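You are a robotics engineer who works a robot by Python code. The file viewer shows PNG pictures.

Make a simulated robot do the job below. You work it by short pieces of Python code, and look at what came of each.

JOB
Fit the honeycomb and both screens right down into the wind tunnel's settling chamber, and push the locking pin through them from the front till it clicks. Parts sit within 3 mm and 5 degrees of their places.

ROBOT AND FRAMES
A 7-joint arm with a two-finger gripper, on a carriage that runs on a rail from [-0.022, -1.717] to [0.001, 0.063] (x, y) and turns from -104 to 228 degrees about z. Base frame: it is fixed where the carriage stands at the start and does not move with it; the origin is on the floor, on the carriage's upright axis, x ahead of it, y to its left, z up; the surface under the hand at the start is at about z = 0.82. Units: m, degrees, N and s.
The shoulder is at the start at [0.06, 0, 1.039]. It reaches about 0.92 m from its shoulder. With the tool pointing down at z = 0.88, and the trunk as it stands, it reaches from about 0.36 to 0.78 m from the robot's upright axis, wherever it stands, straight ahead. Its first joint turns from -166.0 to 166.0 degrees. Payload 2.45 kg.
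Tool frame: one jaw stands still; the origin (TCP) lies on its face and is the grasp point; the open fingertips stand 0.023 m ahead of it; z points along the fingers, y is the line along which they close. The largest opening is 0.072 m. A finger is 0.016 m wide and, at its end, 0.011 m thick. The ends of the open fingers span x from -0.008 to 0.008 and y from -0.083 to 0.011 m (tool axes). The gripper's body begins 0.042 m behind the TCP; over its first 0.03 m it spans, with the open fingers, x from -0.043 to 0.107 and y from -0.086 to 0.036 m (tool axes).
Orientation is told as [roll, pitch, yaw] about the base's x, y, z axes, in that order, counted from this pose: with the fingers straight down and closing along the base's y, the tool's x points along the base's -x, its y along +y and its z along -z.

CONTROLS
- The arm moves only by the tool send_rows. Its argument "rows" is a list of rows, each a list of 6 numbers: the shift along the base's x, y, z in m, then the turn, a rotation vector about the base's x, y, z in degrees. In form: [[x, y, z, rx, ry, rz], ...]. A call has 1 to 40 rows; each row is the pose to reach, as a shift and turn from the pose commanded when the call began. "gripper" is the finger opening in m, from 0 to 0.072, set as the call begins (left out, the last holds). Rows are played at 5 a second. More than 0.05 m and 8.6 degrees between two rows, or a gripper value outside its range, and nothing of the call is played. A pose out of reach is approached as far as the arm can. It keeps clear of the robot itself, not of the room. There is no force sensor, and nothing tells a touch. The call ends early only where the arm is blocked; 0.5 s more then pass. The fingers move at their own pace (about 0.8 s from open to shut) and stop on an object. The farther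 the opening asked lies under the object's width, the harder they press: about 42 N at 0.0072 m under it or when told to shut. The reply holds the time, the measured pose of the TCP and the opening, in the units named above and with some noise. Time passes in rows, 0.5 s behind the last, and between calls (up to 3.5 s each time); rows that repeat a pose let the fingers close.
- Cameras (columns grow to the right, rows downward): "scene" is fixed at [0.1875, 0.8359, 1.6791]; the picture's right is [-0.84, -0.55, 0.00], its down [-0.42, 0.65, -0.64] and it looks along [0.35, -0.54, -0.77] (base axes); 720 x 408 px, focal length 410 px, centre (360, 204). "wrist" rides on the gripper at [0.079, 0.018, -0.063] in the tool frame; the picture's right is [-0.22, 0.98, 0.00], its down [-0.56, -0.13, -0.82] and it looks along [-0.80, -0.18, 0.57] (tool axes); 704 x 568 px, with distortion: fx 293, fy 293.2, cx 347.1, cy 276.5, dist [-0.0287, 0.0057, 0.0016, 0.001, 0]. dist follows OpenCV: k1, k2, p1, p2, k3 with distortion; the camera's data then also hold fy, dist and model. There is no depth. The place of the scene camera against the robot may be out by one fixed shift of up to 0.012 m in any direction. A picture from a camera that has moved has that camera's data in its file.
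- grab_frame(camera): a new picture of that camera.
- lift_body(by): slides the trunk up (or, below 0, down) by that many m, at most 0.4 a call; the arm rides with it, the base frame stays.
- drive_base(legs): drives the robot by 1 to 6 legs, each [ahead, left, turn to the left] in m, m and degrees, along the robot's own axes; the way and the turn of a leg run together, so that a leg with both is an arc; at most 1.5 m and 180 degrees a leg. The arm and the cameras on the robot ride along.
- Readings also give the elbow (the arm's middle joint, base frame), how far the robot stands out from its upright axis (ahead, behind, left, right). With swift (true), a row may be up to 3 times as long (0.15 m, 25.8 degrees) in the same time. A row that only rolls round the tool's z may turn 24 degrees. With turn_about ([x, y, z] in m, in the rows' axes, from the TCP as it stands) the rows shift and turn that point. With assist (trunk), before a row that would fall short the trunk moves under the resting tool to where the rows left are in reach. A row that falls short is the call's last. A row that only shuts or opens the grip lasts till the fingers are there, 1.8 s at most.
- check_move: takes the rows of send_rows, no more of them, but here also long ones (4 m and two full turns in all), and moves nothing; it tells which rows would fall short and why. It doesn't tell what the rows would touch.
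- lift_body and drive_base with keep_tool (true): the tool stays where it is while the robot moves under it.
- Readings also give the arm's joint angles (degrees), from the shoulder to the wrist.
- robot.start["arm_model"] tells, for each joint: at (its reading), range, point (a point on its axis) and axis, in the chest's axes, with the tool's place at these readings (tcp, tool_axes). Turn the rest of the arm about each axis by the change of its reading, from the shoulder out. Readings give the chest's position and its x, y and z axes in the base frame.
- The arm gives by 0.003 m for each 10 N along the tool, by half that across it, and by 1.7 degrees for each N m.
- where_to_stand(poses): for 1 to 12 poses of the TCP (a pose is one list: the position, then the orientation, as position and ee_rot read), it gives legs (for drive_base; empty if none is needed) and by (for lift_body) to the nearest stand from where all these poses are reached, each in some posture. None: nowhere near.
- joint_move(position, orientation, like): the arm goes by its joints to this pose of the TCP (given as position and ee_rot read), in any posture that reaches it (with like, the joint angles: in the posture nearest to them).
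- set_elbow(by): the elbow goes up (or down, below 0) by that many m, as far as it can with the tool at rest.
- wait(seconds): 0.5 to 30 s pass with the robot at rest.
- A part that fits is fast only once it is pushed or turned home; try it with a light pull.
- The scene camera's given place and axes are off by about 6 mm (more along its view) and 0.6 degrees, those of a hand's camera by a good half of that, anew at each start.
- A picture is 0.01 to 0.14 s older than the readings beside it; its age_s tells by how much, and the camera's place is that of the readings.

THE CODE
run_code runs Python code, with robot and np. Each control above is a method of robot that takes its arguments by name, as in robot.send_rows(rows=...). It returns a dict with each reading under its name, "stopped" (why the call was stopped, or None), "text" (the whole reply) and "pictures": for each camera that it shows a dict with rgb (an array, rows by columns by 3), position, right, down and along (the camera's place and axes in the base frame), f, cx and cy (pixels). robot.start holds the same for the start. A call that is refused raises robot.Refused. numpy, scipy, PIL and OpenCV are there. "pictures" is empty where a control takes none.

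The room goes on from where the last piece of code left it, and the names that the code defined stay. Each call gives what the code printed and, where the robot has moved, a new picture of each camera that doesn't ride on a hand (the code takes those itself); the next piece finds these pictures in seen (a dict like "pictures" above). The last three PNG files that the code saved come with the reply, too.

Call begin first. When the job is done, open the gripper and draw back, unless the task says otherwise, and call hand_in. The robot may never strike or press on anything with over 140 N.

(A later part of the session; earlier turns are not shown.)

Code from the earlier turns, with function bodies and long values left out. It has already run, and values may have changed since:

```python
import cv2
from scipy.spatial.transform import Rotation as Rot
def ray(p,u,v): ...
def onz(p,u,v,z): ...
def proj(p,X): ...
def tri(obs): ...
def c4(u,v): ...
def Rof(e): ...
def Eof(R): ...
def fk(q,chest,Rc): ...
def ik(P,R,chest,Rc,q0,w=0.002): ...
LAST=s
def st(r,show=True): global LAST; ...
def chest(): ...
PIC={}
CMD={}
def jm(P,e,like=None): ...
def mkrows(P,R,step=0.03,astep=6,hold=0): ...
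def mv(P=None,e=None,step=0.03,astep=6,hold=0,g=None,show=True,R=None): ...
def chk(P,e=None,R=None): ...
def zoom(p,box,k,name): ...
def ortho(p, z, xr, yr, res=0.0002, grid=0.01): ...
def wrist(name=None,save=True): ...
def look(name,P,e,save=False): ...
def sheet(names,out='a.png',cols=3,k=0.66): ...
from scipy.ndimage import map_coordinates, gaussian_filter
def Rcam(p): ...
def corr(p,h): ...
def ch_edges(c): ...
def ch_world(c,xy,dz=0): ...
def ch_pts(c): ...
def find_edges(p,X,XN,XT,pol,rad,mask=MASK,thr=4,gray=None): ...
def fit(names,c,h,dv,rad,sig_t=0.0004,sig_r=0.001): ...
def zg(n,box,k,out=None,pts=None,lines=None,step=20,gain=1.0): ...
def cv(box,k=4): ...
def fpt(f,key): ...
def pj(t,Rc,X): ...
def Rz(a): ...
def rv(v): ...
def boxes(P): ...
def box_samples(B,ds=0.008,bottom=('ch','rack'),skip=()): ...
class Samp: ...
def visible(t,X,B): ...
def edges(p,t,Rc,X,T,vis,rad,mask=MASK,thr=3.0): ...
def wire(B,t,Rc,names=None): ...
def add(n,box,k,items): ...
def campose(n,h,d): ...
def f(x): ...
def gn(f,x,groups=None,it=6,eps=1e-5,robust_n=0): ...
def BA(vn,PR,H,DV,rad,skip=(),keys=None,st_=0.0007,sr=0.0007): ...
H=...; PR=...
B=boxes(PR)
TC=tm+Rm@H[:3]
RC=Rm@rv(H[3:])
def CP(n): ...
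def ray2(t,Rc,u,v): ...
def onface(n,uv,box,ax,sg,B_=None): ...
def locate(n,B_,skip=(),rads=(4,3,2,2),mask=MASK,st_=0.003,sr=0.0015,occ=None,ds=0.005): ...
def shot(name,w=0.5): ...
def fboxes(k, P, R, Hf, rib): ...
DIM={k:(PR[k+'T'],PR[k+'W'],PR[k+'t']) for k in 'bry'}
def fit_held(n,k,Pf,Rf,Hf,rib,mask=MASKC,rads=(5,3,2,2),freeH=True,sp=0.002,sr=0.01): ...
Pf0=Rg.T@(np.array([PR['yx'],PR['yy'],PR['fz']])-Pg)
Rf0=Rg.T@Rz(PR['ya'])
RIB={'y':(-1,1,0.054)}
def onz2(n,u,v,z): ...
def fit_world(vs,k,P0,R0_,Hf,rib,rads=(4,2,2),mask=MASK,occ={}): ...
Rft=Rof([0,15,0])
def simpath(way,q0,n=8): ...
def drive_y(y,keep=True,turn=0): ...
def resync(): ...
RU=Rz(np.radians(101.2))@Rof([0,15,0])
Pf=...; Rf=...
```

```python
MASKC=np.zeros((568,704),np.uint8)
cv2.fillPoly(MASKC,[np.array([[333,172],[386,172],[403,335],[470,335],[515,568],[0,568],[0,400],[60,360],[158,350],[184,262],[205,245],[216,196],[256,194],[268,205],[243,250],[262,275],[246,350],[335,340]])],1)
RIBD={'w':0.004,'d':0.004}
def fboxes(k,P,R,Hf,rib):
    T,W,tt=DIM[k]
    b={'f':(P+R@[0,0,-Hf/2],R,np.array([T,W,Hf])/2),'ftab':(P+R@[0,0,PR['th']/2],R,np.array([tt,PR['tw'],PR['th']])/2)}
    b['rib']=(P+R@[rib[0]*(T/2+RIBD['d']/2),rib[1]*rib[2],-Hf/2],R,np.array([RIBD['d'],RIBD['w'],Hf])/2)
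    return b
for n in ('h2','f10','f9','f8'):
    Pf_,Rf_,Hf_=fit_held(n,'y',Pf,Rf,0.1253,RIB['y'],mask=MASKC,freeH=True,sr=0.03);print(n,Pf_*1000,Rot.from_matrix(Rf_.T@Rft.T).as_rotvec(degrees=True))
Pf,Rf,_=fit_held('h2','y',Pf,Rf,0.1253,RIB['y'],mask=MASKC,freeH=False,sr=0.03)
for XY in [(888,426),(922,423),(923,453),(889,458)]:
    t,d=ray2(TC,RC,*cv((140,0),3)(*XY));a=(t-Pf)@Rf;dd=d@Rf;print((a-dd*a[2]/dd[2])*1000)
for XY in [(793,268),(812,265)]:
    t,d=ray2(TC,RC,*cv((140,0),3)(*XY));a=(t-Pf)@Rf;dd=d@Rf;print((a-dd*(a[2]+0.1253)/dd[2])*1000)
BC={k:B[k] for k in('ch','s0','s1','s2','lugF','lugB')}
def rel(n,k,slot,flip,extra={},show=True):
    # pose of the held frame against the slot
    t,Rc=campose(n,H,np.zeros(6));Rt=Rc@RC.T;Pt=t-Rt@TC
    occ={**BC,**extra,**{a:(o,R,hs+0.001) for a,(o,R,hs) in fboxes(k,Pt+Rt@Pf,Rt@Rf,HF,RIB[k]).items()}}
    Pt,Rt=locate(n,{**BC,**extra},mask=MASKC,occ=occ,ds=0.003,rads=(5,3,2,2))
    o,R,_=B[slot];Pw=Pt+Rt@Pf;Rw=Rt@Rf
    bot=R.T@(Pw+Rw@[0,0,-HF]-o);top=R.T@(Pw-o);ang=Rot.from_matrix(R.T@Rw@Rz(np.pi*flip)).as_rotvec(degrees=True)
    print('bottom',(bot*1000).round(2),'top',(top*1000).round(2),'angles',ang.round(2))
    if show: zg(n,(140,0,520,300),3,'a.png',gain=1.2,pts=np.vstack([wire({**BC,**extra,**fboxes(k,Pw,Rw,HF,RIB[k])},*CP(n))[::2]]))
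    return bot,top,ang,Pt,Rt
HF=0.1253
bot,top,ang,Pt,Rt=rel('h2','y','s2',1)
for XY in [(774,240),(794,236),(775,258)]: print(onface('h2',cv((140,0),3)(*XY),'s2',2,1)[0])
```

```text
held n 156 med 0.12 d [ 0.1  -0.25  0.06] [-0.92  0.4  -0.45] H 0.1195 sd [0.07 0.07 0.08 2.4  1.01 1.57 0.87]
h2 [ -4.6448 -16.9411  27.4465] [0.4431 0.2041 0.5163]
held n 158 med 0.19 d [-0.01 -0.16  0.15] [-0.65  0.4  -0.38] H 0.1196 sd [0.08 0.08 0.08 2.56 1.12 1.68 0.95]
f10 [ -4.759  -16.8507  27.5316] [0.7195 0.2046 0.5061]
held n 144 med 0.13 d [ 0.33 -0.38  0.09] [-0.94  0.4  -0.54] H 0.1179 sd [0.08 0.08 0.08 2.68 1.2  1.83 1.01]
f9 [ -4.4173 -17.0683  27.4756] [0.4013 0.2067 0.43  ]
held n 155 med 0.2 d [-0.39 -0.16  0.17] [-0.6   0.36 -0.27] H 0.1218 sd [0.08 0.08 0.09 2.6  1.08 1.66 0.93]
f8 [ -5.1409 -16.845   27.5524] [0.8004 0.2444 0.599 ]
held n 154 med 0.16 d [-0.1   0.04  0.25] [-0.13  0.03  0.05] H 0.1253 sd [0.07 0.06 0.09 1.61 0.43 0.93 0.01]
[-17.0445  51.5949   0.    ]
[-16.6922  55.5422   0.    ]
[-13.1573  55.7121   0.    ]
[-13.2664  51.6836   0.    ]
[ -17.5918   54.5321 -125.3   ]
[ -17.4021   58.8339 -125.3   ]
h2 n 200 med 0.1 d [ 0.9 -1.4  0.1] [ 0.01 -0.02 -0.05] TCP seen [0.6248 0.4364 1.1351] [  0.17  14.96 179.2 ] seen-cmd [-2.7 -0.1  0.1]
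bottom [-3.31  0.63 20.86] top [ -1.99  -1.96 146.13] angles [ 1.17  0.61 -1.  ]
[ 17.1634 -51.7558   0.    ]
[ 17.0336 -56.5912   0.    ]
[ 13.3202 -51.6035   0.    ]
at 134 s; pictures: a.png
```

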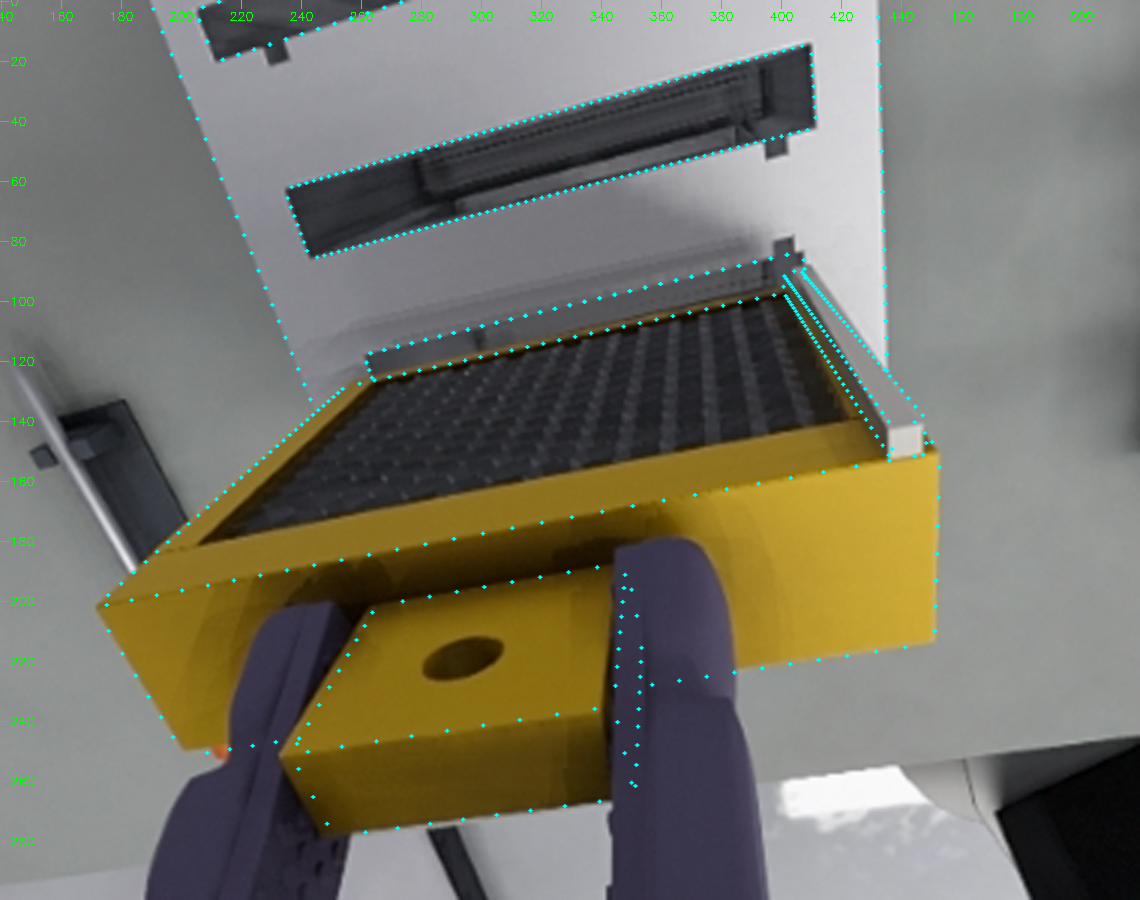

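```python
COL={'y':np.array([0.5,0.5,-1.]),'r':np.array([1,-0.5,-0.5]),'b':np.array([-0.5,-0.5,1.])}
def edges_col(p,t,Rc,X,T,N,idx,rad,w):
    if 'sm' not in p: p['sm']=gaussian_filter(p['rgb'].astype(np.float32),(0.6,0.6,0))
    g=(p['sm']@w).astype(np.float32)
    u=pj(t,Rc,X[idx]);tt=pj(t,Rc,X[idx]+T[idx]*0.001)-u;tt/=np.linalg.norm(tt,axis=1)[:,None];n=np.stack([-tt[:,1],tt[:,0]],1)
    n*=np.sign(((pj(t,Rc,X[idx]+N[idx]*0.001)-u)*n).sum(1))[:,None]
    ss=np.arange(-rad,rad+0.01,0.25);pr=0
    for k in(-1,0,1):
        q=(u[:,None]+ss[None,:,None]*n[:,None]+k*tt[:,None]).astype(np.float32);pr=pr+cv2.remap(g,q[...,0],q[...,1],cv2.INTER_CUBIC)/3
    d=gaussian_filter(-np.gradient(pr,0.25,axis=1),(0,1.5))
    j=d.argmax(1);ii=np.arange(len(j));good=(j>0)&(j<len(ss)-1)&(d[ii,j]>4);j=np.clip(j,1,len(ss)-2)
    den=d[ii,j-1]-2*d[ii,j]+d[ii,j+1];off=np.where(den<-1e-9,0.5*(d[ii,j-1]-d[ii,j+1])/np.minimum(den,-1e-9),0)*0.25
    return np.c_[idx,u+(ss[j]+off)[:,None]*n,n][good]
def held_obs(n,k,bx,S,rad,mask,userib=True,extra_vis=None):
    X,T=S.pts(bx);vis=visible(TC,X,bx);u=pj(TC,RC,X)
    vis&=(u[:,0]>7)&(u[:,0]<697)&(u[:,1]>7)&(u[:,1]<561)
    vis&=mask[np.clip(u[:,1].astype(int),0,567),np.clip(u[:,0].astype(int),0,703)]==0
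    if extra_vis is not None: vis&=extra_vis(X)
    R=bx['f'][1];uu=S.u.copy();uu[np.arange(len(uu)),S.ax]=0
    N=uu@R.T;view=(TC-X)@R;front=((view*uu)>0).sum(1)
    isf=np.array([nm=='f' for nm in S.names])[S.b];isr=np.array([nm=='rib' for nm in S.names])[S.b]
    sil=vis&isf&(front==1)
    o1=edges_col(PIC[n],TC,RC,X,T,N,np.where(sil)[0],rad,COL[k])
    o2=edges(PIC[n],TC,RC,X,T,vis&~sil&(~isr|userib),min(rad,2) ,mask,thr=2)
    return np.vstack([o1,o2])
def fit_held(n,k,Pf,Rf,Hf,rib,mask=None,rads=(4,3,1.5,1.5),freeH=False,sp=0.003,sr=0.03,extra_vis=None):
    mask=MASKC if mask is None else mask
    x=np.r_[np.zeros(6),Hf,rib[2],RIBD['d']]
    def mk(x):
        b=fboxes(k,Pf+x[:3],rv(x[3:6])@Rf,x[6],(rib[0],rib[1],x[7]));return b
    S=Samp(box_samples(mk(x),0.003,bottom=('f','rib')))
    for i,rad in enumerate(rads):
        o=held_obs(n,k,mk(x),S,rad,mask,userib=i>=2,extra_vis=extra_vis)
        f=lambda x:np.r_[((pj(TC,RC,S.pts(mk(x))[0][o[:,0].astype(int)])-o[:,1:3])*o[:,3:5]).sum(1)/0.4,x[:3]/sp,x[3:6]/sr,(x[6]-Hf)/(0.01 if freeH else 1e-5),(x[7]-rib[2])/(0.002 if freeH else 1e-5),(x[8]-RIBD['d'])/0.001]
        x,r,sd=gn(f,x,it=3,robust_n=len(o))
    print(n,'held n',len(o),'med',np.median(np.abs(r[:len(o)])*0.4).round(2),'d',(x[:3]*1000).round(2),np.degrees(x[3:6]).round(2),'H,rib',x[6:8].round(4),'ang',Rot.from_matrix((rv(x[3:6])@Rf).T@Rft.T).as_rotvec(degrees=True).round(2))
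    return Pf+x[:3],rv(x[3:6])@Rf,x[6]
RIB['y']=(-1,1,0.0538);RIBD={'w':0.004,'d':0.0037}
for n in ('h2','f10','f9','f8'):
    fit_held(n,'y',Pf,Rft.T,0.1253,RIB['y'],freeH=True)
fit_held('g4','y',Pf0,Rf0,0.1253,RIB['y'],freeH=True)
Pf,Rf,_=fit_held('h2','y',Pf,Rft.T,0.1253,RIB['y'])
bot,top,ang,Pt,Rt=rel('h2','y','s2',1)
```

```text
h2 held n 285 med 0.13 d [ 0.32 -0.41 -0.24] [-0.01 -0.1   0.48] H,rib [0.1264 0.0538] ang [0.11 0.1  0.47]
f10 held n 279 med 0.17 d [ 0.23 -0.41 -0.27] [ 0.04 -0.02  0.41] H,rib [0.1262 0.0538] ang [0.14 0.02 0.39]
f9 held n 260 med 0.09 d [ 0.56 -0.47 -0.26] [-0.05 -0.16  0.34] H,rib [0.1247 0.0537] ang [0.04 0.16 0.34]
f8 held n 222 med 0.24 d [-0.49 -0.1   0.19] [ 1.13 -0.2   0.98] H,rib [0.1291 0.0541] ang [1.34 0.2  0.65]
g4 held n 257 med 0.11 d [-0.14 -0.07  0.11] [ 0.03  0.11 -0.1 ] H,rib [0.1247 0.0537] ang [ 0.19 -0.12  0.02]
h2 held n 276 med 0.16 d [ 0.28 -0.41 -0.2 ] [ 0.01 -0.03  0.47] H,rib [0.1253 0.0538] ang [0.13 0.03 0.45]
h2 n 198 med 0.1 d [ 0.9 -1.4  0.1] [ 0.01 -0.02 -0.05] TCP seen [0.6248 0.4364 1.1351] [  0.17  14.96 179.2 ] seen-cmd [-2.7 -0.1  0.1]
bottom [-1.92 -1.61 21.1 ] top [ -1.77  -1.55 146.4 ] angles [-0.03  0.07 -0.66]
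at 134 s; pictures: a.png
```

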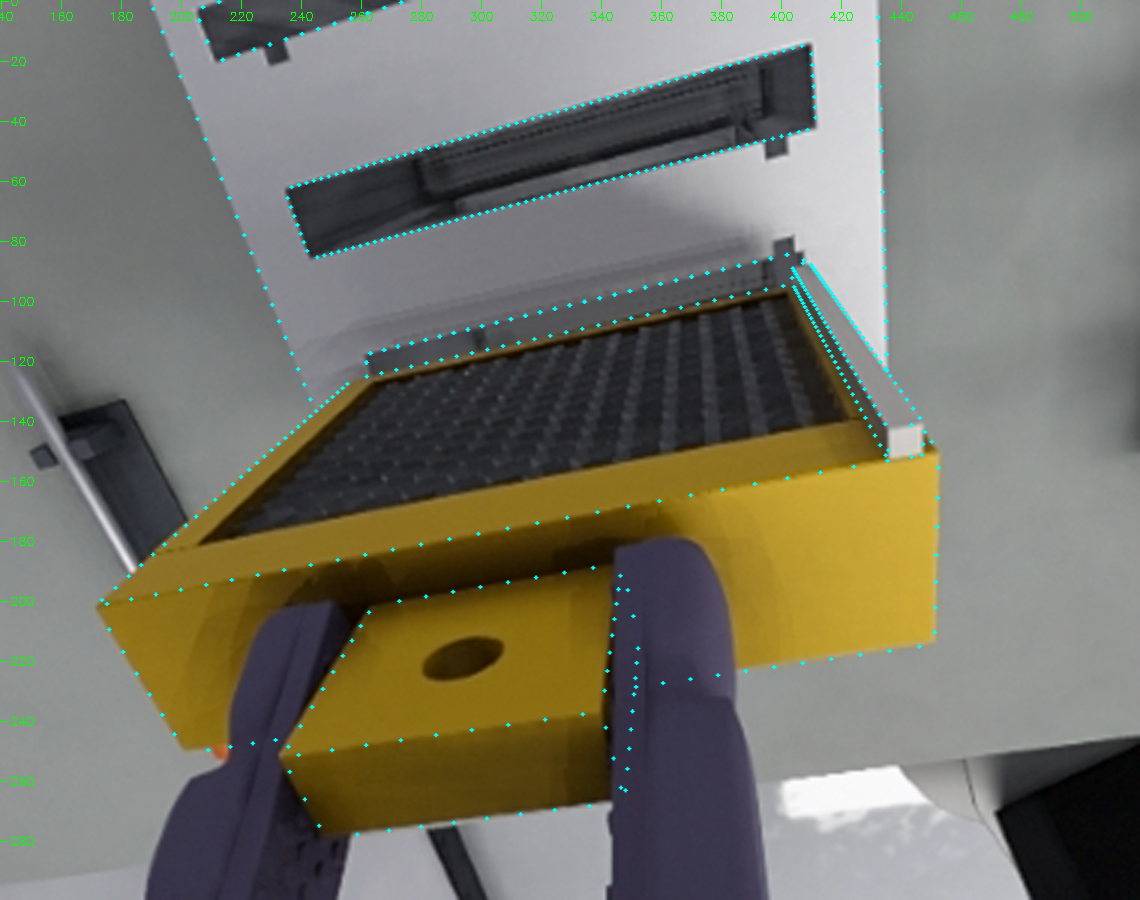

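```python
def correct(bot,ang,zgoal,slot,gain=1.0,rot=True,step=0.005,hold=2,goal=(0,0)):
    R=B[slot][1]
    dR=rv(-R@np.radians(ang)*gain) if rot else np.eye(3)
    pb=CMD['P']+CMD['R']@(Pf+Rf@[0,0,-HF])
    nb=pb+R@np.array([(goal[0]-bot[0])*gain,(goal[1]-bot[1])*gain,zgoal-bot[2]])
    Rn=dR@CMD['R'];return mv(nb-Rn@(Pf+Rf@[0,0,-HF]),R=Rn,step=step,hold=hold)
correct(bot,ang,0.005,'s2')
shot('h3');Pf,Rf,_=fit_held('h3','y',Pf,Rf,HF,RIB['y'],rads=(2,1.5,1.5))
bot,top,ang,Pt,Rt=rel('h3','y','s2',1)
```

```text
t 135.2 pos [0.63, 0.438, 1.1189] rot [0.3, 15.0, 179.9] g 0.0355 q [-0.4, 45.5, 17.4, 61.8, -45.1, 75.1, -155.3] stop None
   err mm [0.5 0.  0. ] deg [-0.32  0.07 -0.24]
h3 held n 272 med 0.13 d [ 0.04 -0.01 -0.02] [-0.   -0.05 -0.01] H,rib [0.1253 0.0538] ang [0.12 0.09 0.45]
h3 n 183 med 0.09 d [ 0.7 -0.5 -0.3] [-0.01 -0.01 -0.07] TCP seen [0.6277 0.4381 1.1191] [  0.3   14.86 179.74] seen-cmd [-1.7  0.1  0.2]
bottom [ 0.49 -0.21  5.03] top [  0.98   0.15 130.33] angles [-0.16  0.22 -0.15]
at 136 s; pictures: scene, a.png
```

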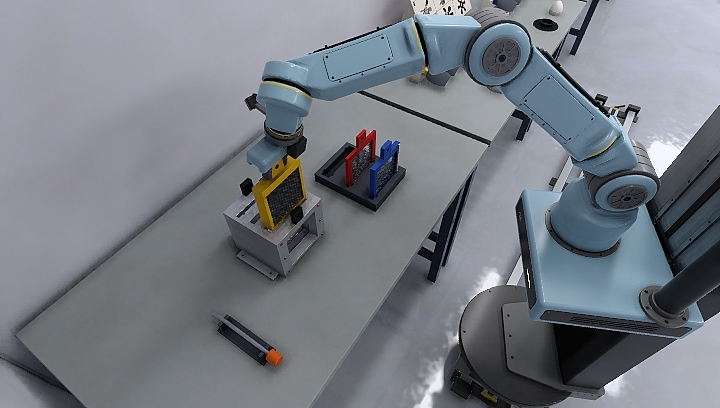

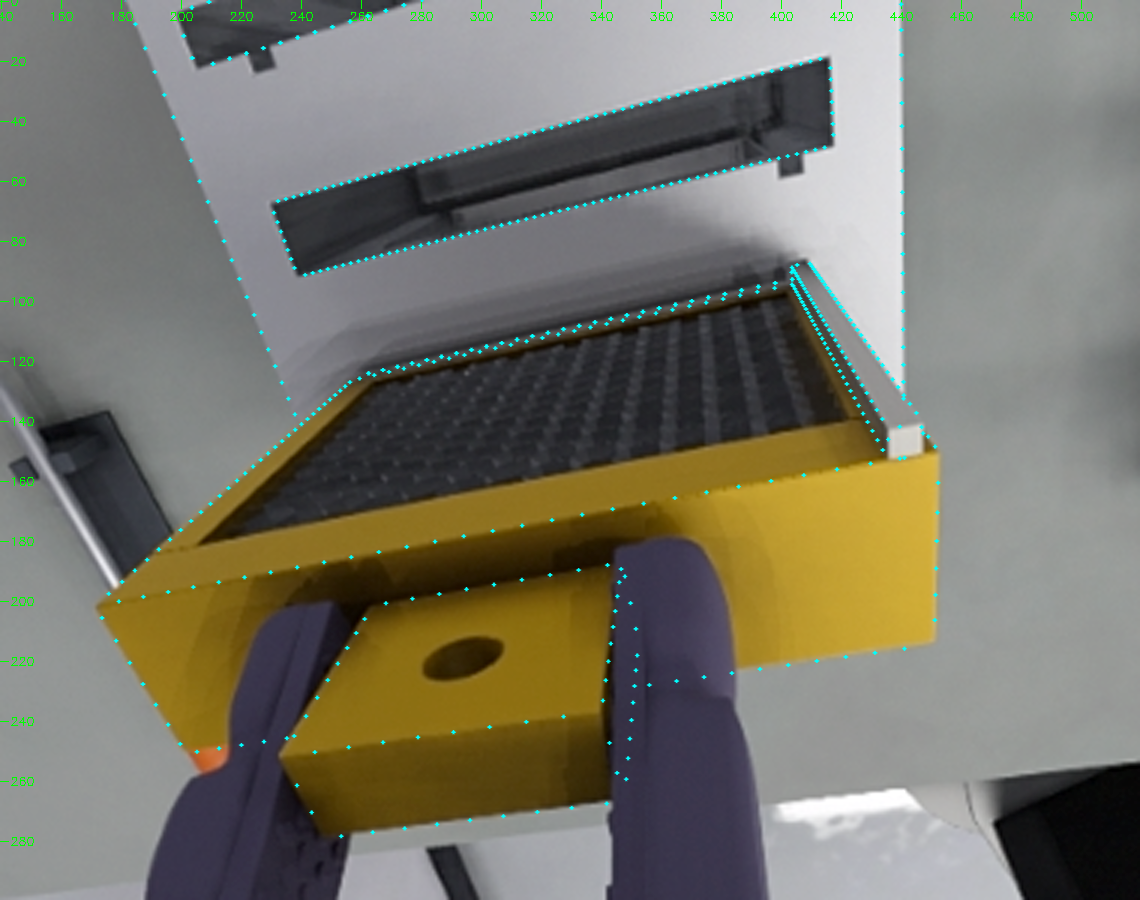

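```python
correct(bot,ang,0.002,'s2',rot=False,step=0.002)
shot('h4');Pf,Rf,_=fit_held('h4','y',Pf,Rf,HF,RIB['y'],rads=(2,1.5,1.5))
bot,top,ang,Pt,Rt=rel('h4','y','s2',1)
```

```text
t 136.6 pos [0.6272, 0.4378, 1.1164] rot [0.3, 15.0, 179.7] g 0.0355 q [-0.4, 45.4, 17.5, 62.4, -45.0, 74.5, -154.9] stop None
   err mm [-1.8 -0.4  0.5] deg [-0.32  0.07 -0.44]
h4 held n 270 med 0.12 d [ 0.02 -0.02 -0.04] [-0.03 -0.01  0.01] H,rib [0.1253 0.0538] ang [0.1  0.1  0.46]
h4 n 166 med 0.08 d [0.4 0.  0.1] [-0.   -0.02 -0.  ] TCP seen [0.6269 0.4375 1.1164] [  0.26  14.91 179.73] seen-cmd [-2.  -0.7  0.5]
bottom [-0.22 -0.75  2.4 ] top [  0.18  -0.41 127.7 ] angles [-0.15  0.18 -0.17]
at 137 s; pictures: scene, a.png
```

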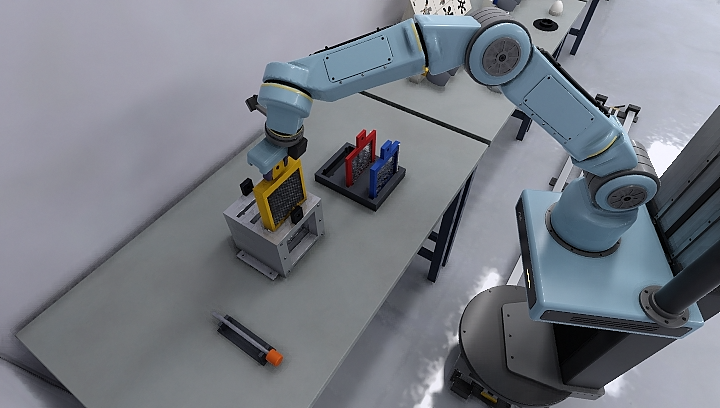

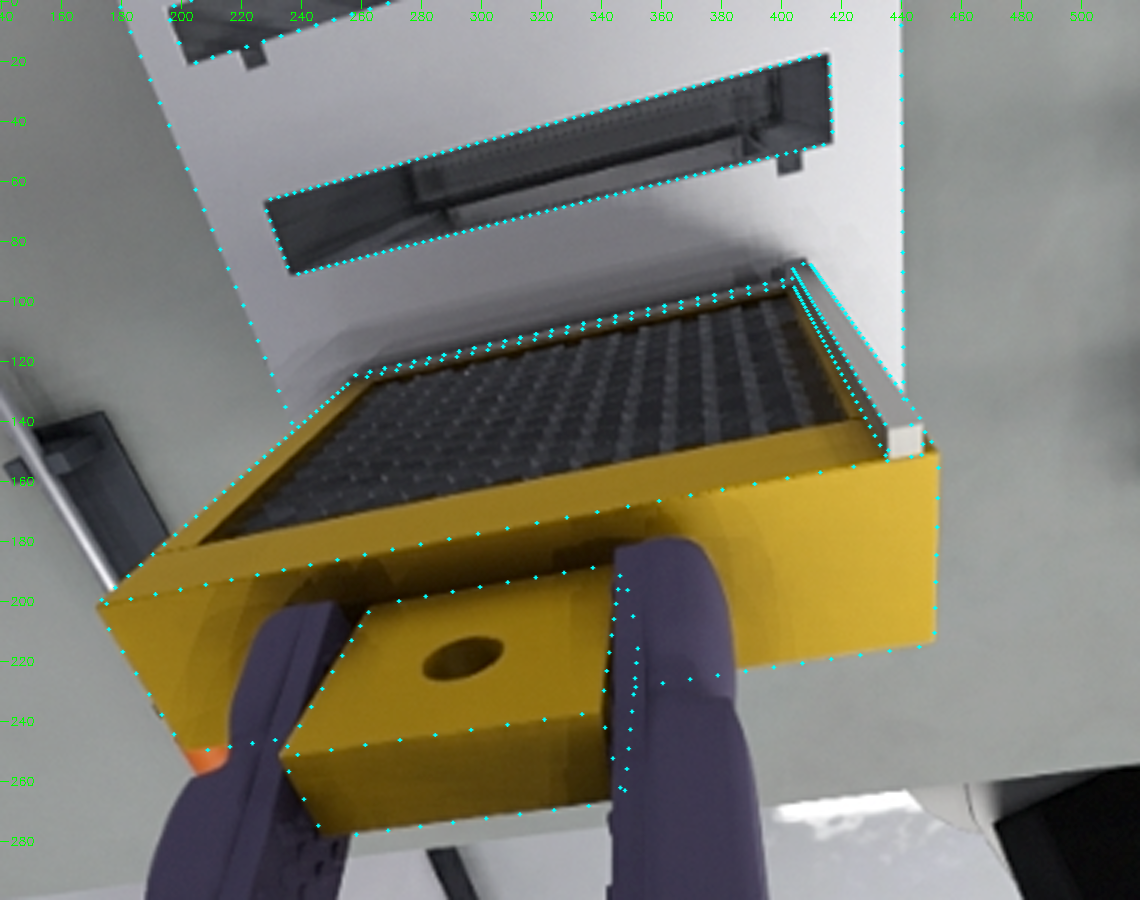

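```python
def step_in(n,k,slot,flip,extra={},show=True,refit=True):
    global Pf,Rf,bot,top,ang,Pt,Rt
    shot(n)
    if refit:
        t,Rc=campose(n,H,np.zeros(6));Rt_=Rc@RC.T;Pt_=t-Rt_@TC
        Pf,Rf,_=fit_held(n,k,Pf,Rf,HF,RIB[k],rads=(2,1.5,1.5),extra_vis=lambda X:(X@Rt_.T+Pt_)[:,2]>PR['cz']-0.0005,sr=0.005)
    bot,top,ang,Pt,Rt=rel(n,k,slot,flip,extra,show)
correct(bot,ang,0.0015,'s2',rot=False,step=0.002)
step_in('h5','y','s2',1)
if np.abs(bot[:2]).max()<0.00045:
    mv(CMD['P']+[0,0,-0.006],step=0.0015,hold=1)
    step_in('h6','y','s2',1)
```

```text
t 137.8 pos [0.629, 0.4373, 1.1145] rot [0.3, 14.9, 179.6] g 0.0355 q [-0.5, 45.7, 17.4, 62.2, -45.1, 74.5, -154.8] stop None
   err mm [-0.2 -1.6 -0.4] deg [-0.32  0.17 -0.54]
h5 held n 264 med 0.13 d [ 0.01 -0.01 -0.01] [-0.01 -0.   -0.01] H,rib [0.1253 0.0538] ang [0.08 0.1  0.46]
h5 n 154 med 0.11 d [ 0.1 -1.1 -0.8] [ 0.01 -0.01 -0.11] TCP seen [0.6271 0.4389 1.115 ] [  0.28  14.97 179.77] seen-cmd [-2.1 -0.   0. ]
bottom [0.15 0.57 0.99] top [  0.42   0.99 126.29] angles [-0.19  0.12 -0.13]
at 138 s; pictures: scene, a.png
```

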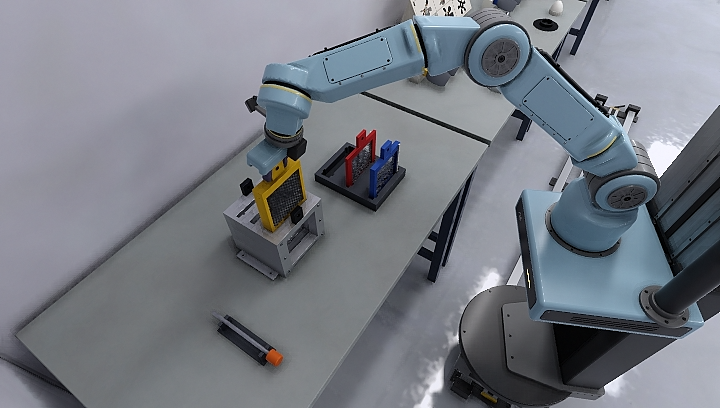

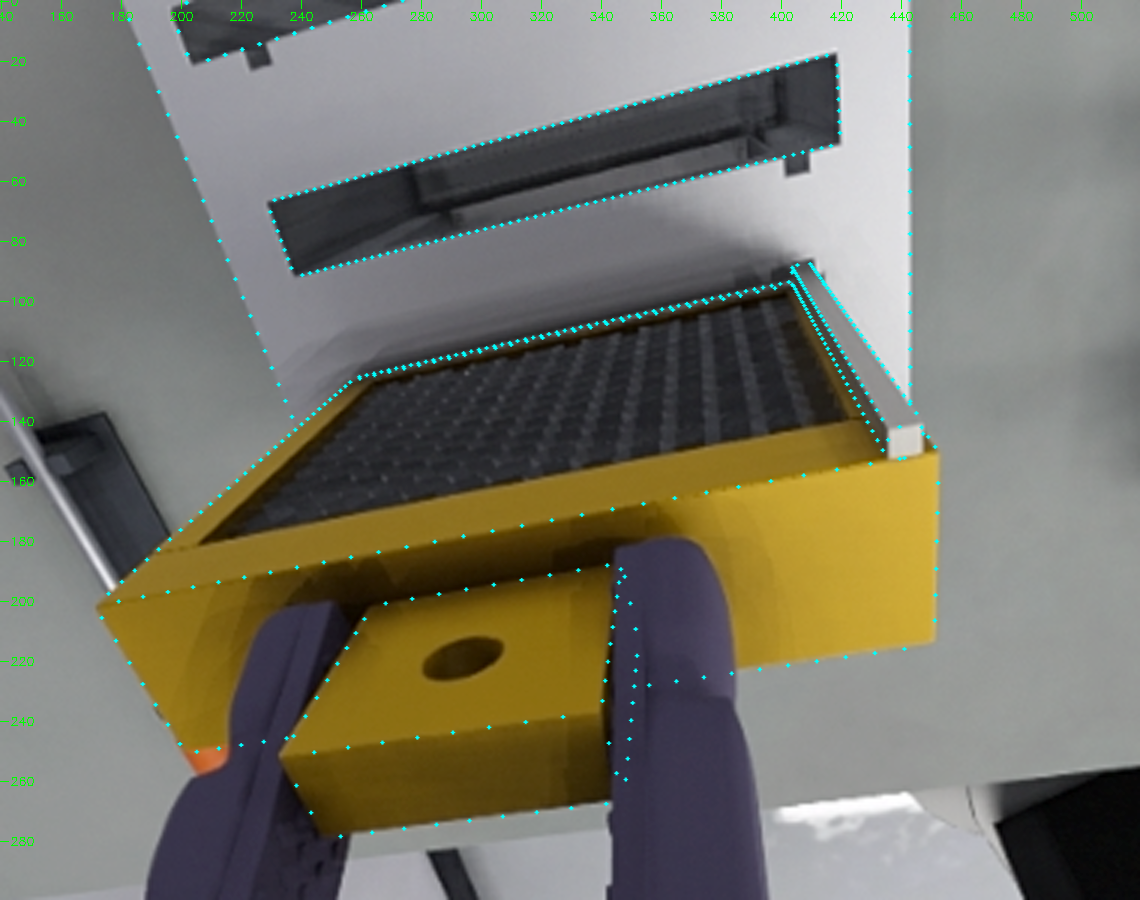

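```python
mv(CMD['P']+[0,-0.0003,-0.005],step=0.001,hold=1)
step_in('h6','y','s2',1)
```

```text
t 139.9 pos [0.6296, 0.4383, 1.1096] rot [0.3, 15.0, 179.7] g 0.0355 q [-0.4, 45.9, 17.4, 62.5, -45.0, 73.9, -154.5] stop None
   err mm [ 0.4 -0.3 -0.3] deg [-0.32  0.07 -0.44]
h6 held n 238 med 0.15 d [ 0.01 -0.02 -0.02] [-0.05 -0.02  0.01] H,rib [0.1253 0.0538] ang [0.04 0.12 0.48]
h6 n 153 med 0.08 d [ 0.2 -0.4 -0.5] [ 0.01 -0.02  0.03] TCP seen [0.6275 0.4389 1.1105] [  0.31  14.92 179.77] seen-cmd [-1.7  0.3  0.6]
bottom [ 0.31  0.41 -3.47] top [  0.74   0.97 121.83] angles [-0.26  0.2  -0.16]
at 140 s; pictures: scene, a.png
```

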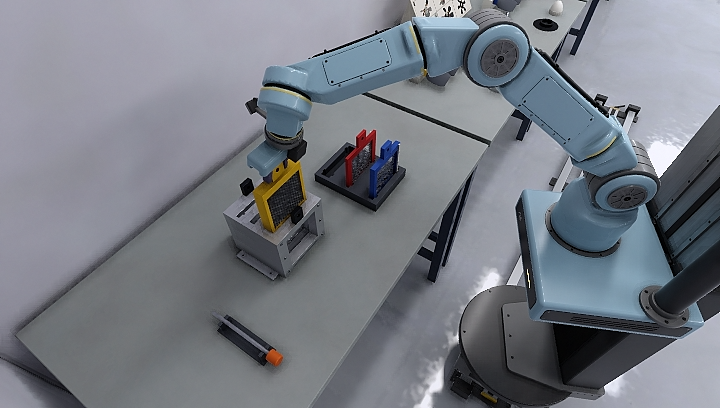

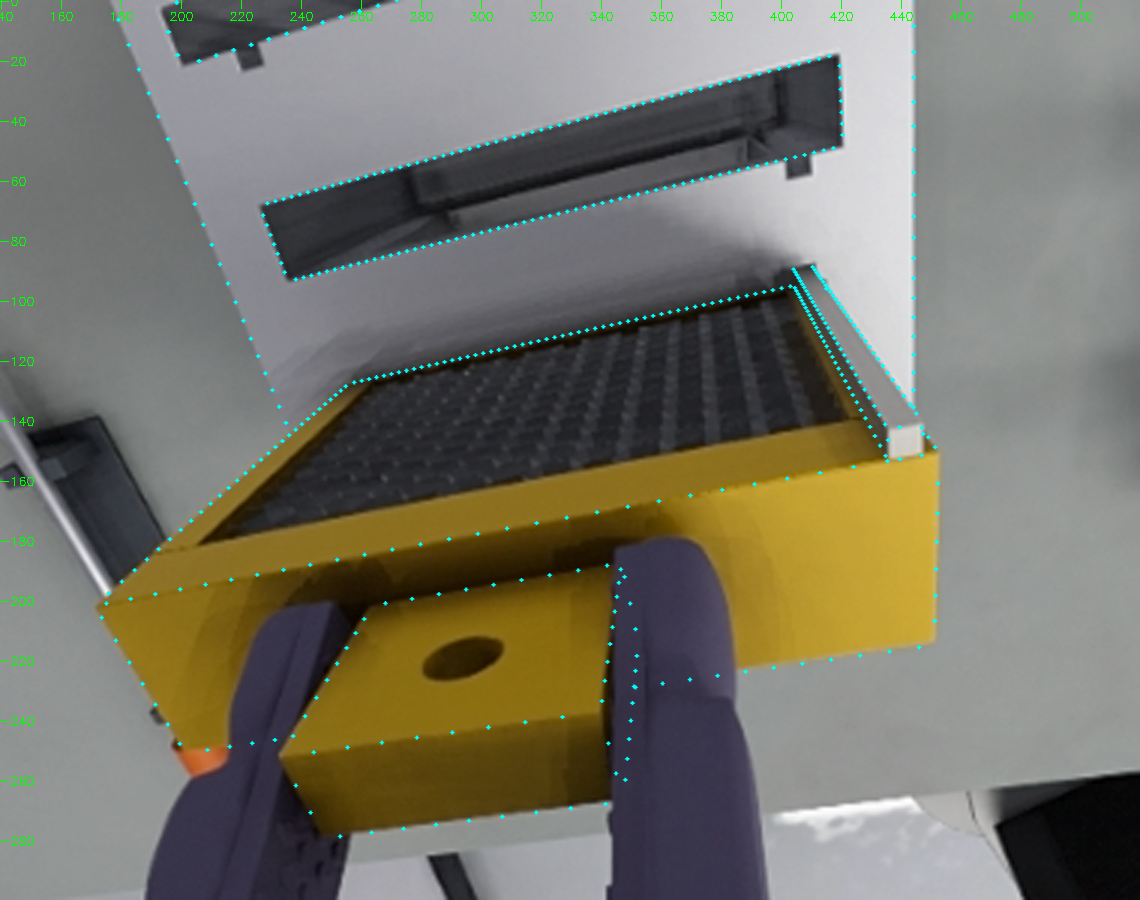

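```python
def descend(k,slot,flip,tag,extra={},stop=0.012,dz=0.012):
    i=0
    while top[2]>stop+0.001:
        d=min(dz,top[2]-stop);z0=top[2];P0=Pf.copy()
        c_=B[slot][1]@np.array([-top[0]*0.6,-top[1]*0.6,0]);c_=np.clip(c_,-0.0007,0.0007)
        mv(CMD['P']+c_+[0,0,-d],step=0.003,hold=1,show=False)
        step_in('%s%d'%(tag,i),k,slot,flip,extra,show=False);i+=1
        if LAST['stopped'] or z0-top[2]<d-0.002 or np.linalg.norm(Pf-P0)>0.001 or LAST['grip_width']<0.03: print('HALT');break
    rel('%s%d'%(tag,i-1),k,slot,flip,extra)
descend('y','s2',1,'hy')
```

```text
hy0 held n 228 med 0.14 d [-0.12  0.04  0.17] [0.02 0.02 0.03] H,rib [0.1253 0.0538] ang [0.07 0.1  0.5 ]
hy0 n 183 med 0.08 d [ 0.6 -0.5 -0.1] [ 0.01 -0.02  0.02] TCP seen [0.6275 0.4375 1.0977] [  0.15  14.89 179.71] seen-cmd [-1.3 -0.5 -0.2]
bottom [  0.19  -0.54 -16.41] top [  0.66  -0.37 108.88] angles [-0.08  0.21 -0.21]
hy1 held n 204 med 0.16 d [ 0.16 -0.05 -0.26] [-0.   -0.04 -0.06] H,rib [0.1253 0.0538] ang [0.05 0.15 0.45]
hy1 n 185 med 0.1 d [ 0.4 -0.7  0.3] [-0.02  0.02  0.  ] TCP seen [0.6266 0.4391 1.0859] [  0.47  14.93 179.81] seen-cmd [-1.8  0.9 -0.1]
bottom [ -0.6    0.24 -28.02] top [-0.14  1.13 97.28] angles [-0.41  0.21 -0.13]
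hy2 held n 194 med 0.14 d [ 0.01 -0.02 -0.01] [-0.01  0.   -0.03] H,rib [0.1253 0.0538] ang [0.03 0.14 0.42]
hy2 n 151 med 0.09 d [ 0.  -0.4 -1.3] [ 0.02 -0.02 -0.04] TCP seen [0.6273 0.4377 1.0737] [  0.2   14.97 179.74] seen-cmd [-1.1  0.1 -0.2]
bottom [  0.23  -0.52 -40.1 ] top [ 0.61 -0.17 85.2 ] angles [-0.16  0.17 -0.1 ]
hy3 held n 168 med 0.14 d [-0.02  0.02  0.01] [ 0.   -0.01  0.02] H,rib [0.1253 0.0538] ang [0.04 0.15 0.44]
hy3 n 157 med 0.1 d [-0.4 -0.4  0. ] [0.01 0.02 0.06] TCP seen [0.6263 0.4384 1.0616] [  0.3   15.07 179.77] seen-cmd [-1.7  0.7 -0.4]
bottom [ -0.5   -0.06 -52.31] top [-0.32  0.48 72.99] angles [-0.24  0.08 -0.12]
hy4 held n 155 med 0.16 d [-0.06  0.03  0.07] [ 0.09  0.11 -0.04] H,rib [0.1253 0.0538] ang [0.12 0.05 0.38]
hy4 n 191 med 0.12 d [ 0.4 -0.7  0.1] [-0.    0.01  0.01] TCP seen [0.6266 0.438  1.05  ] [  0.26  14.93 179.73] seen-cmd [-1.7  0.5  0. ]
bottom [ -0.45  -0.25 -63.98] top [-0.19  0.03 61.32] angles [-0.13  0.12 -0.09]
hy5 held n 149 med 0.22 d [-0.15  0.09  0.24] [0.23 0.18 0.05] H,rib [0.1253 0.0538] ang [ 0.36 -0.13  0.37]
hy5 n 156 med 0.11 d [ 0.3 -0.2  0.2] [ 0.04 -0.03  0.03] TCP seen [0.6273 0.4379 1.038 ] [  0.27  14.86 179.75] seen-cmd [-1.1  0.5  0.1]
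bottom [  0.42   0.09 -76.2 ] top [ 0.43 -0.12 49.1 ] angles [ 0.1   0.   -0.06]
hy6 held n 137 med 0.25 d [-0.1   0.07  0.11] [0.18 0.1  0.06] H,rib [0.1253 0.0538] ang [ 0.54 -0.23  0.38]
hy6 n 173 med 0.12 d [ 0.1 -0.6  0.2] [-0.01  0.03 -0.12] TCP seen [0.6272 0.4378 1.0266] [  0.18  14.89 179.69] seen-cmd [-0.9  0.3  0.7]
bottom [  0.52   0.5  -87.68] top [ 0.27 -0.3  37.61] angles [ 0.37 -0.12 -0.11]
hy7 held n 121 med 0.19 d [-0.04  0.05  0.08] [0.14 0.01 0.1 ] H,rib [0.1253 0.0538] ang [ 0.7  -0.25  0.44]
hy7 n 212 med 0.12 d [ 1.4 -0.3  0.2] [ 0.07 -0.04  0.01] TCP seen [0.6272 0.4379 1.0143] [  0.29  14.9  179.76] seen-cmd [-0.8  0.3  0.4]
bottom [   0.55    0.68 -100.12] top [ 0.22 -0.24 25.18] angles [ 0.42 -0.15 -0.13]
hy8 held n 90 med 0.18 d [ 0.14 -0.05 -0.01] [-0.    0.07  0.11] H,rib [0.1253 0.0538] ang [ 0.73 -0.32  0.55]
hy8 n 208 med 0.16 d [1.3 0.7 0.1] [ 0.01  0.03 -0.13] TCP seen [0.6261 0.4376 1.0022] [  0.12  15.07 179.71] seen-cmd [-1.8 -0.2  0.2]
bottom [   0.17    0.95 -112.17] top [-0.67 -0.39 13.12] angles [ 0.61 -0.38 -0.23]
hy9 held n 95 med 0.21 d [ 0.06 -0.01 -0.  ] [-0.05  0.06  0.02] H,rib [0.1253 0.0538] ang [ 0.69 -0.37  0.58]
hy9 n 183 med 0.15 d [-0.  -0.3 -0.5] [ 0.01  0.05 -0.1 ] TCP seen [0.6264 0.4379 1.0012] [  0.24  14.98 179.71] seen-cmd [-1.8 -0.2  0.4]
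bottom [   0.51    0.78 -113.11] top [-0.25 -0.21 12.18] angles [ 0.45 -0.35 -0.3 ]
hy9 n 183 med 0.15 d [-0.  -0.3 -0.5] [ 0.01  0.05 -0.1 ] TCP seen [0.6264 0.4379 1.0012] [  0.24  14.98 179.71] seen-cmd [-1.8 -0.2  0.4]
bottom [   0.51    0.78 -113.11] top [-0.25 -0.21 12.18] angles [ 0.45 -0.35 -0.3 ]
at 158 s; pictures: scene, a.png
```

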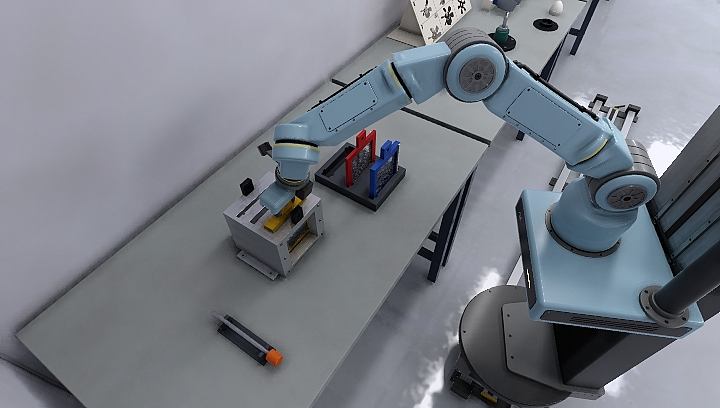

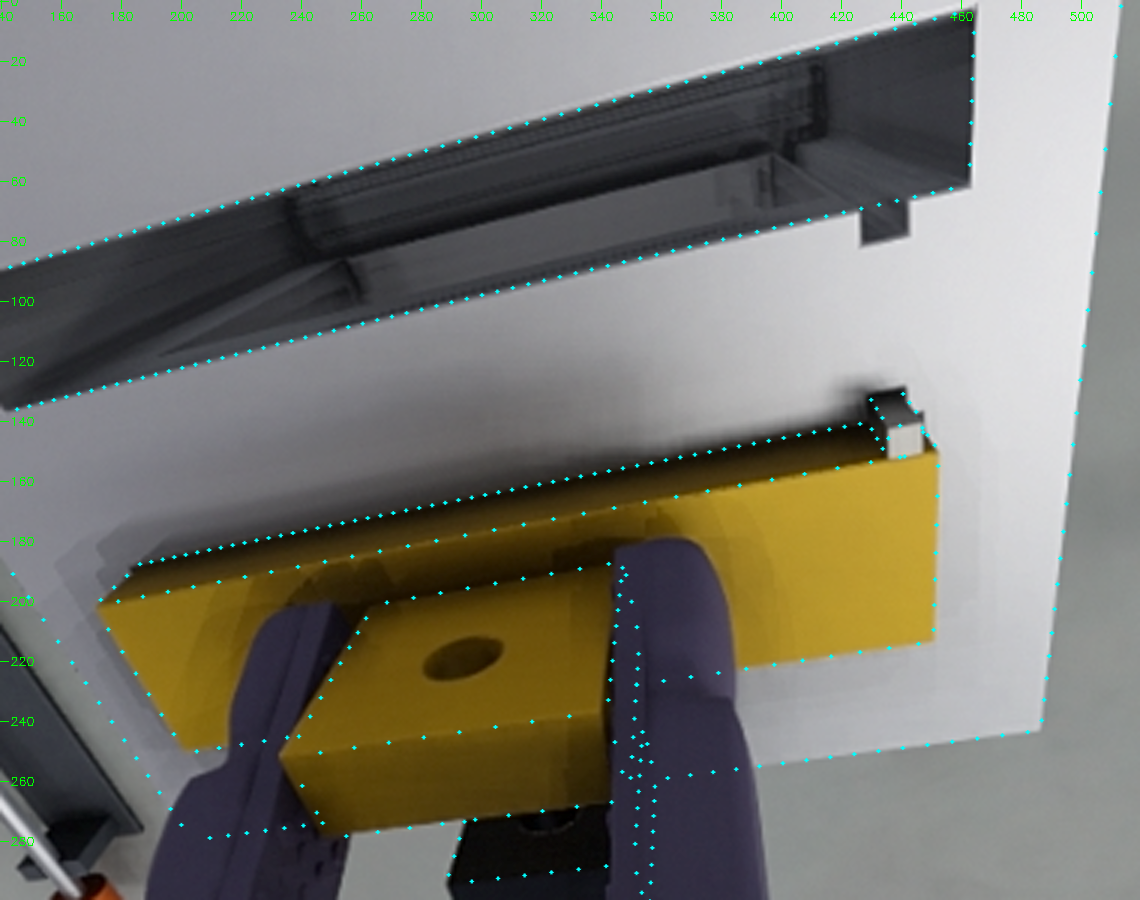

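```python
for i,d in enumerate((0.006,0.004,0.002,0.002,0.002)):
    z0=top[2]
    mv(CMD['P']+[0,0,-d],step=0.002,hold=1,show=False)
    step_in('hz%d'%i,'y','s2',1,show=True)
    if z0-top[2]<d-0.0012: print('stalled');break
```

```text
hz0 held n 92 med 0.17 d [ 0.07 -0.    0.  ] [-0.07  0.14 -0.  ] H,rib [0.1253 0.0538] ang [ 0.62 -0.51  0.59]
hz0 n 192 med 0.13 d [-0.1 -0.9  0. ] [-0.01  0.02  0.03] TCP seen [0.6267 0.438  0.9946] [  0.31  14.97 179.73] seen-cmd [-1.6 -0.1 -0.2]
bottom [   1.07    0.56 -119.77] top [ 0.02 -0.14  5.52] angles [ 0.32 -0.48 -0.31]
hz1 held n 88 med 0.17 d [-0.06  0.17 -0.04] [ 0.16 -0.03  0.02] H,rib [0.1253 0.0538] ang [ 0.79 -0.48  0.57]
hz1 n 200 med 0.15 d [-1.   0.6 -0.1] [-0.06  0.04  0.  ] TCP seen [0.6269 0.438  0.9908] [  0.29  14.96 179.71] seen-cmd [-1.3 -0.  -0. ]
bottom [   1.2     0.85 -123.51] top [ 0.23 -0.26  1.78] angles [ 0.51 -0.44 -0.31]
hz2 held n 72 med 0.21 d [ 0.4  -0.09 -0.18] [-0.37  0.16  0.22] H,rib [0.1253 0.0538] ang [ 0.48 -0.64  0.88]
hz2 n 227 med 0.2 d [ 0.6 -0.4 -0.5] [-0.06 -0.1  -0.13] TCP seen [0.6268 0.4383 0.989 ] [  0.29  15.01 179.7 ] seen-cmd [-1.4  0.3  0.2]
bottom [   1.91    0.62 -125.05] top [0.47 0.18 0.24] angles [ 0.2  -0.66 -0.62]
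hz3 held n 68 med 0.13 d [ 0.38 -0.12  0.21] [ 0.07  0.78 -0.45] H,rib [0.1253 0.0538] ang [ 0.44 -1.42  0.43]
hz3 n 250 med 0.23 d [ 0.9 -0.4  0.5] [ 0.02 -0.09 -0.06] TCP seen [0.6265 0.4383 0.9886] [  0.11  15.19 179.61] seen-cmd [-1.7  0.3  1.8]
bottom [   4.25    1.05 -125.4 ] top [ 0.73  0.32 -0.15] angles [ 0.34 -1.61 -0.21]
stalled
at 163 s; pictures: scene, a.png
```

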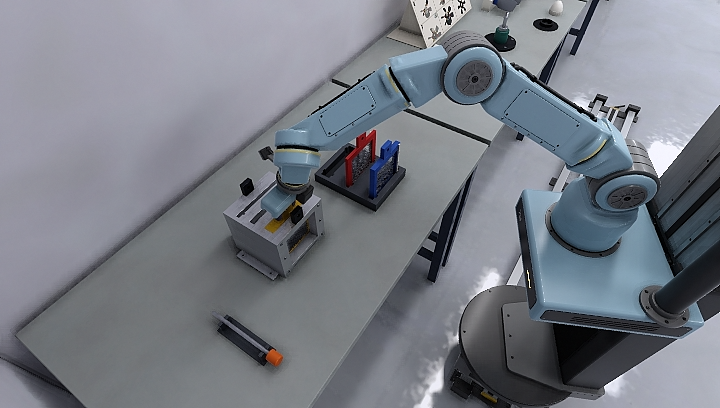

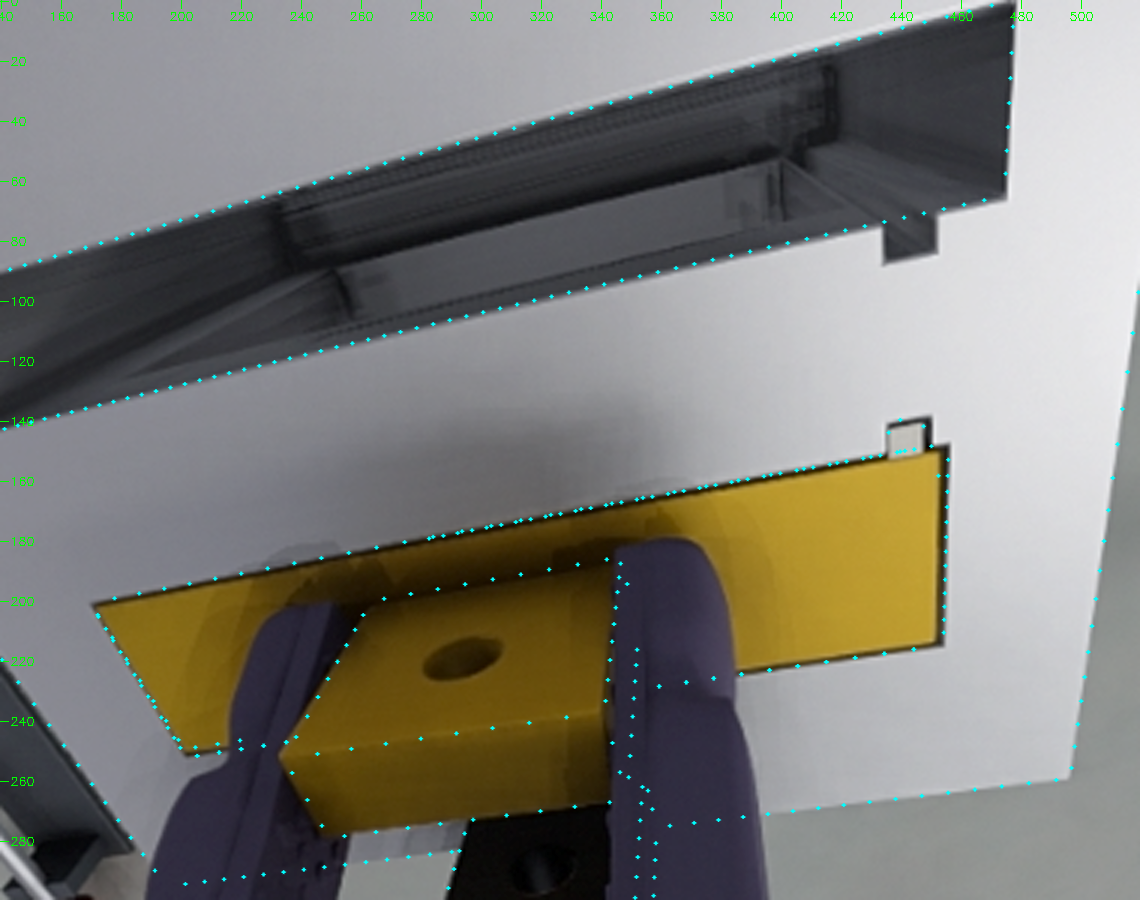

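```python
mv(CMD['P']+[0,0,0.0012],hold=0,show=False)
mv(hold=4,g=0.05,show=False)
mv(CMD['P']+[0,-0.003,0],hold=0,show=False)
mv(CMD['P']+[0,0,0.07],step=0.012,g=0.072)
shot('y_done')
chk([0.54,0.144,1.06],[0,20,179.4])
mv([0.54,0.144,1.06],[0,20,179.4])
chk([0.54,0.144,0.983])
mv([0.54,0.144,1.035],hold=2)
shot('b1')
Bs={k:v for k,v in B.items() if k not in('y','ytab')}
Pt,Rt=locate('b1',Bs)
zg('b1',(100,0,604,380),2,'a.png',pts=wire(Bs,*CP('b1'))[::2]);zg('y_done',(100,0,604,380),2,'b.png');
```

```text
t 166.8 pos [0.6286, 0.4349, 1.0577] rot [-0.1, 15.1, 179.8] g 0.0716 q [0.4, 47.8, 17.6, 68.5, -44.2, 64.6, -148.6] stop None
   err mm [ 0.4 -0.1 -0.3] deg [ 0.07 -0.03 -0.24]
every row is in reach
t 170.0 pos [0.5402, 0.1424, 1.0595] rot [0.2, 20.0, 179.1] g 0.0716 q [33.7, 22.9, 20.6, 117.2, -36.1, 27.8, -152.2] stop None
   err mm [ 0.2 -1.6 -0.5] deg [-0.19  0.   -0.37]
every row is in reach
t 170.7 pos [0.5405, 0.1413, 1.0338] rot [0.2, 20.0, 179.0] g 0.0716 q [31.0, 25.3, 17.4, 118.7, -38.4, 23.3, -147.5] stop None
   err mm [ 0.5 -2.7 -1.2] deg [-0.19  0.   -0.47]
b1 n 221 med 0.23 d [ 1.7  0.5 -0.2] [ 0.11 -0.08 -0.03] TCP seen [0.5401 0.143  1.0351] [  0.01  19.96 179.06] seen-cmd [ 0.1 -1.   0.1]
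at 171 s; pictures: scene, a.png, b.png
```

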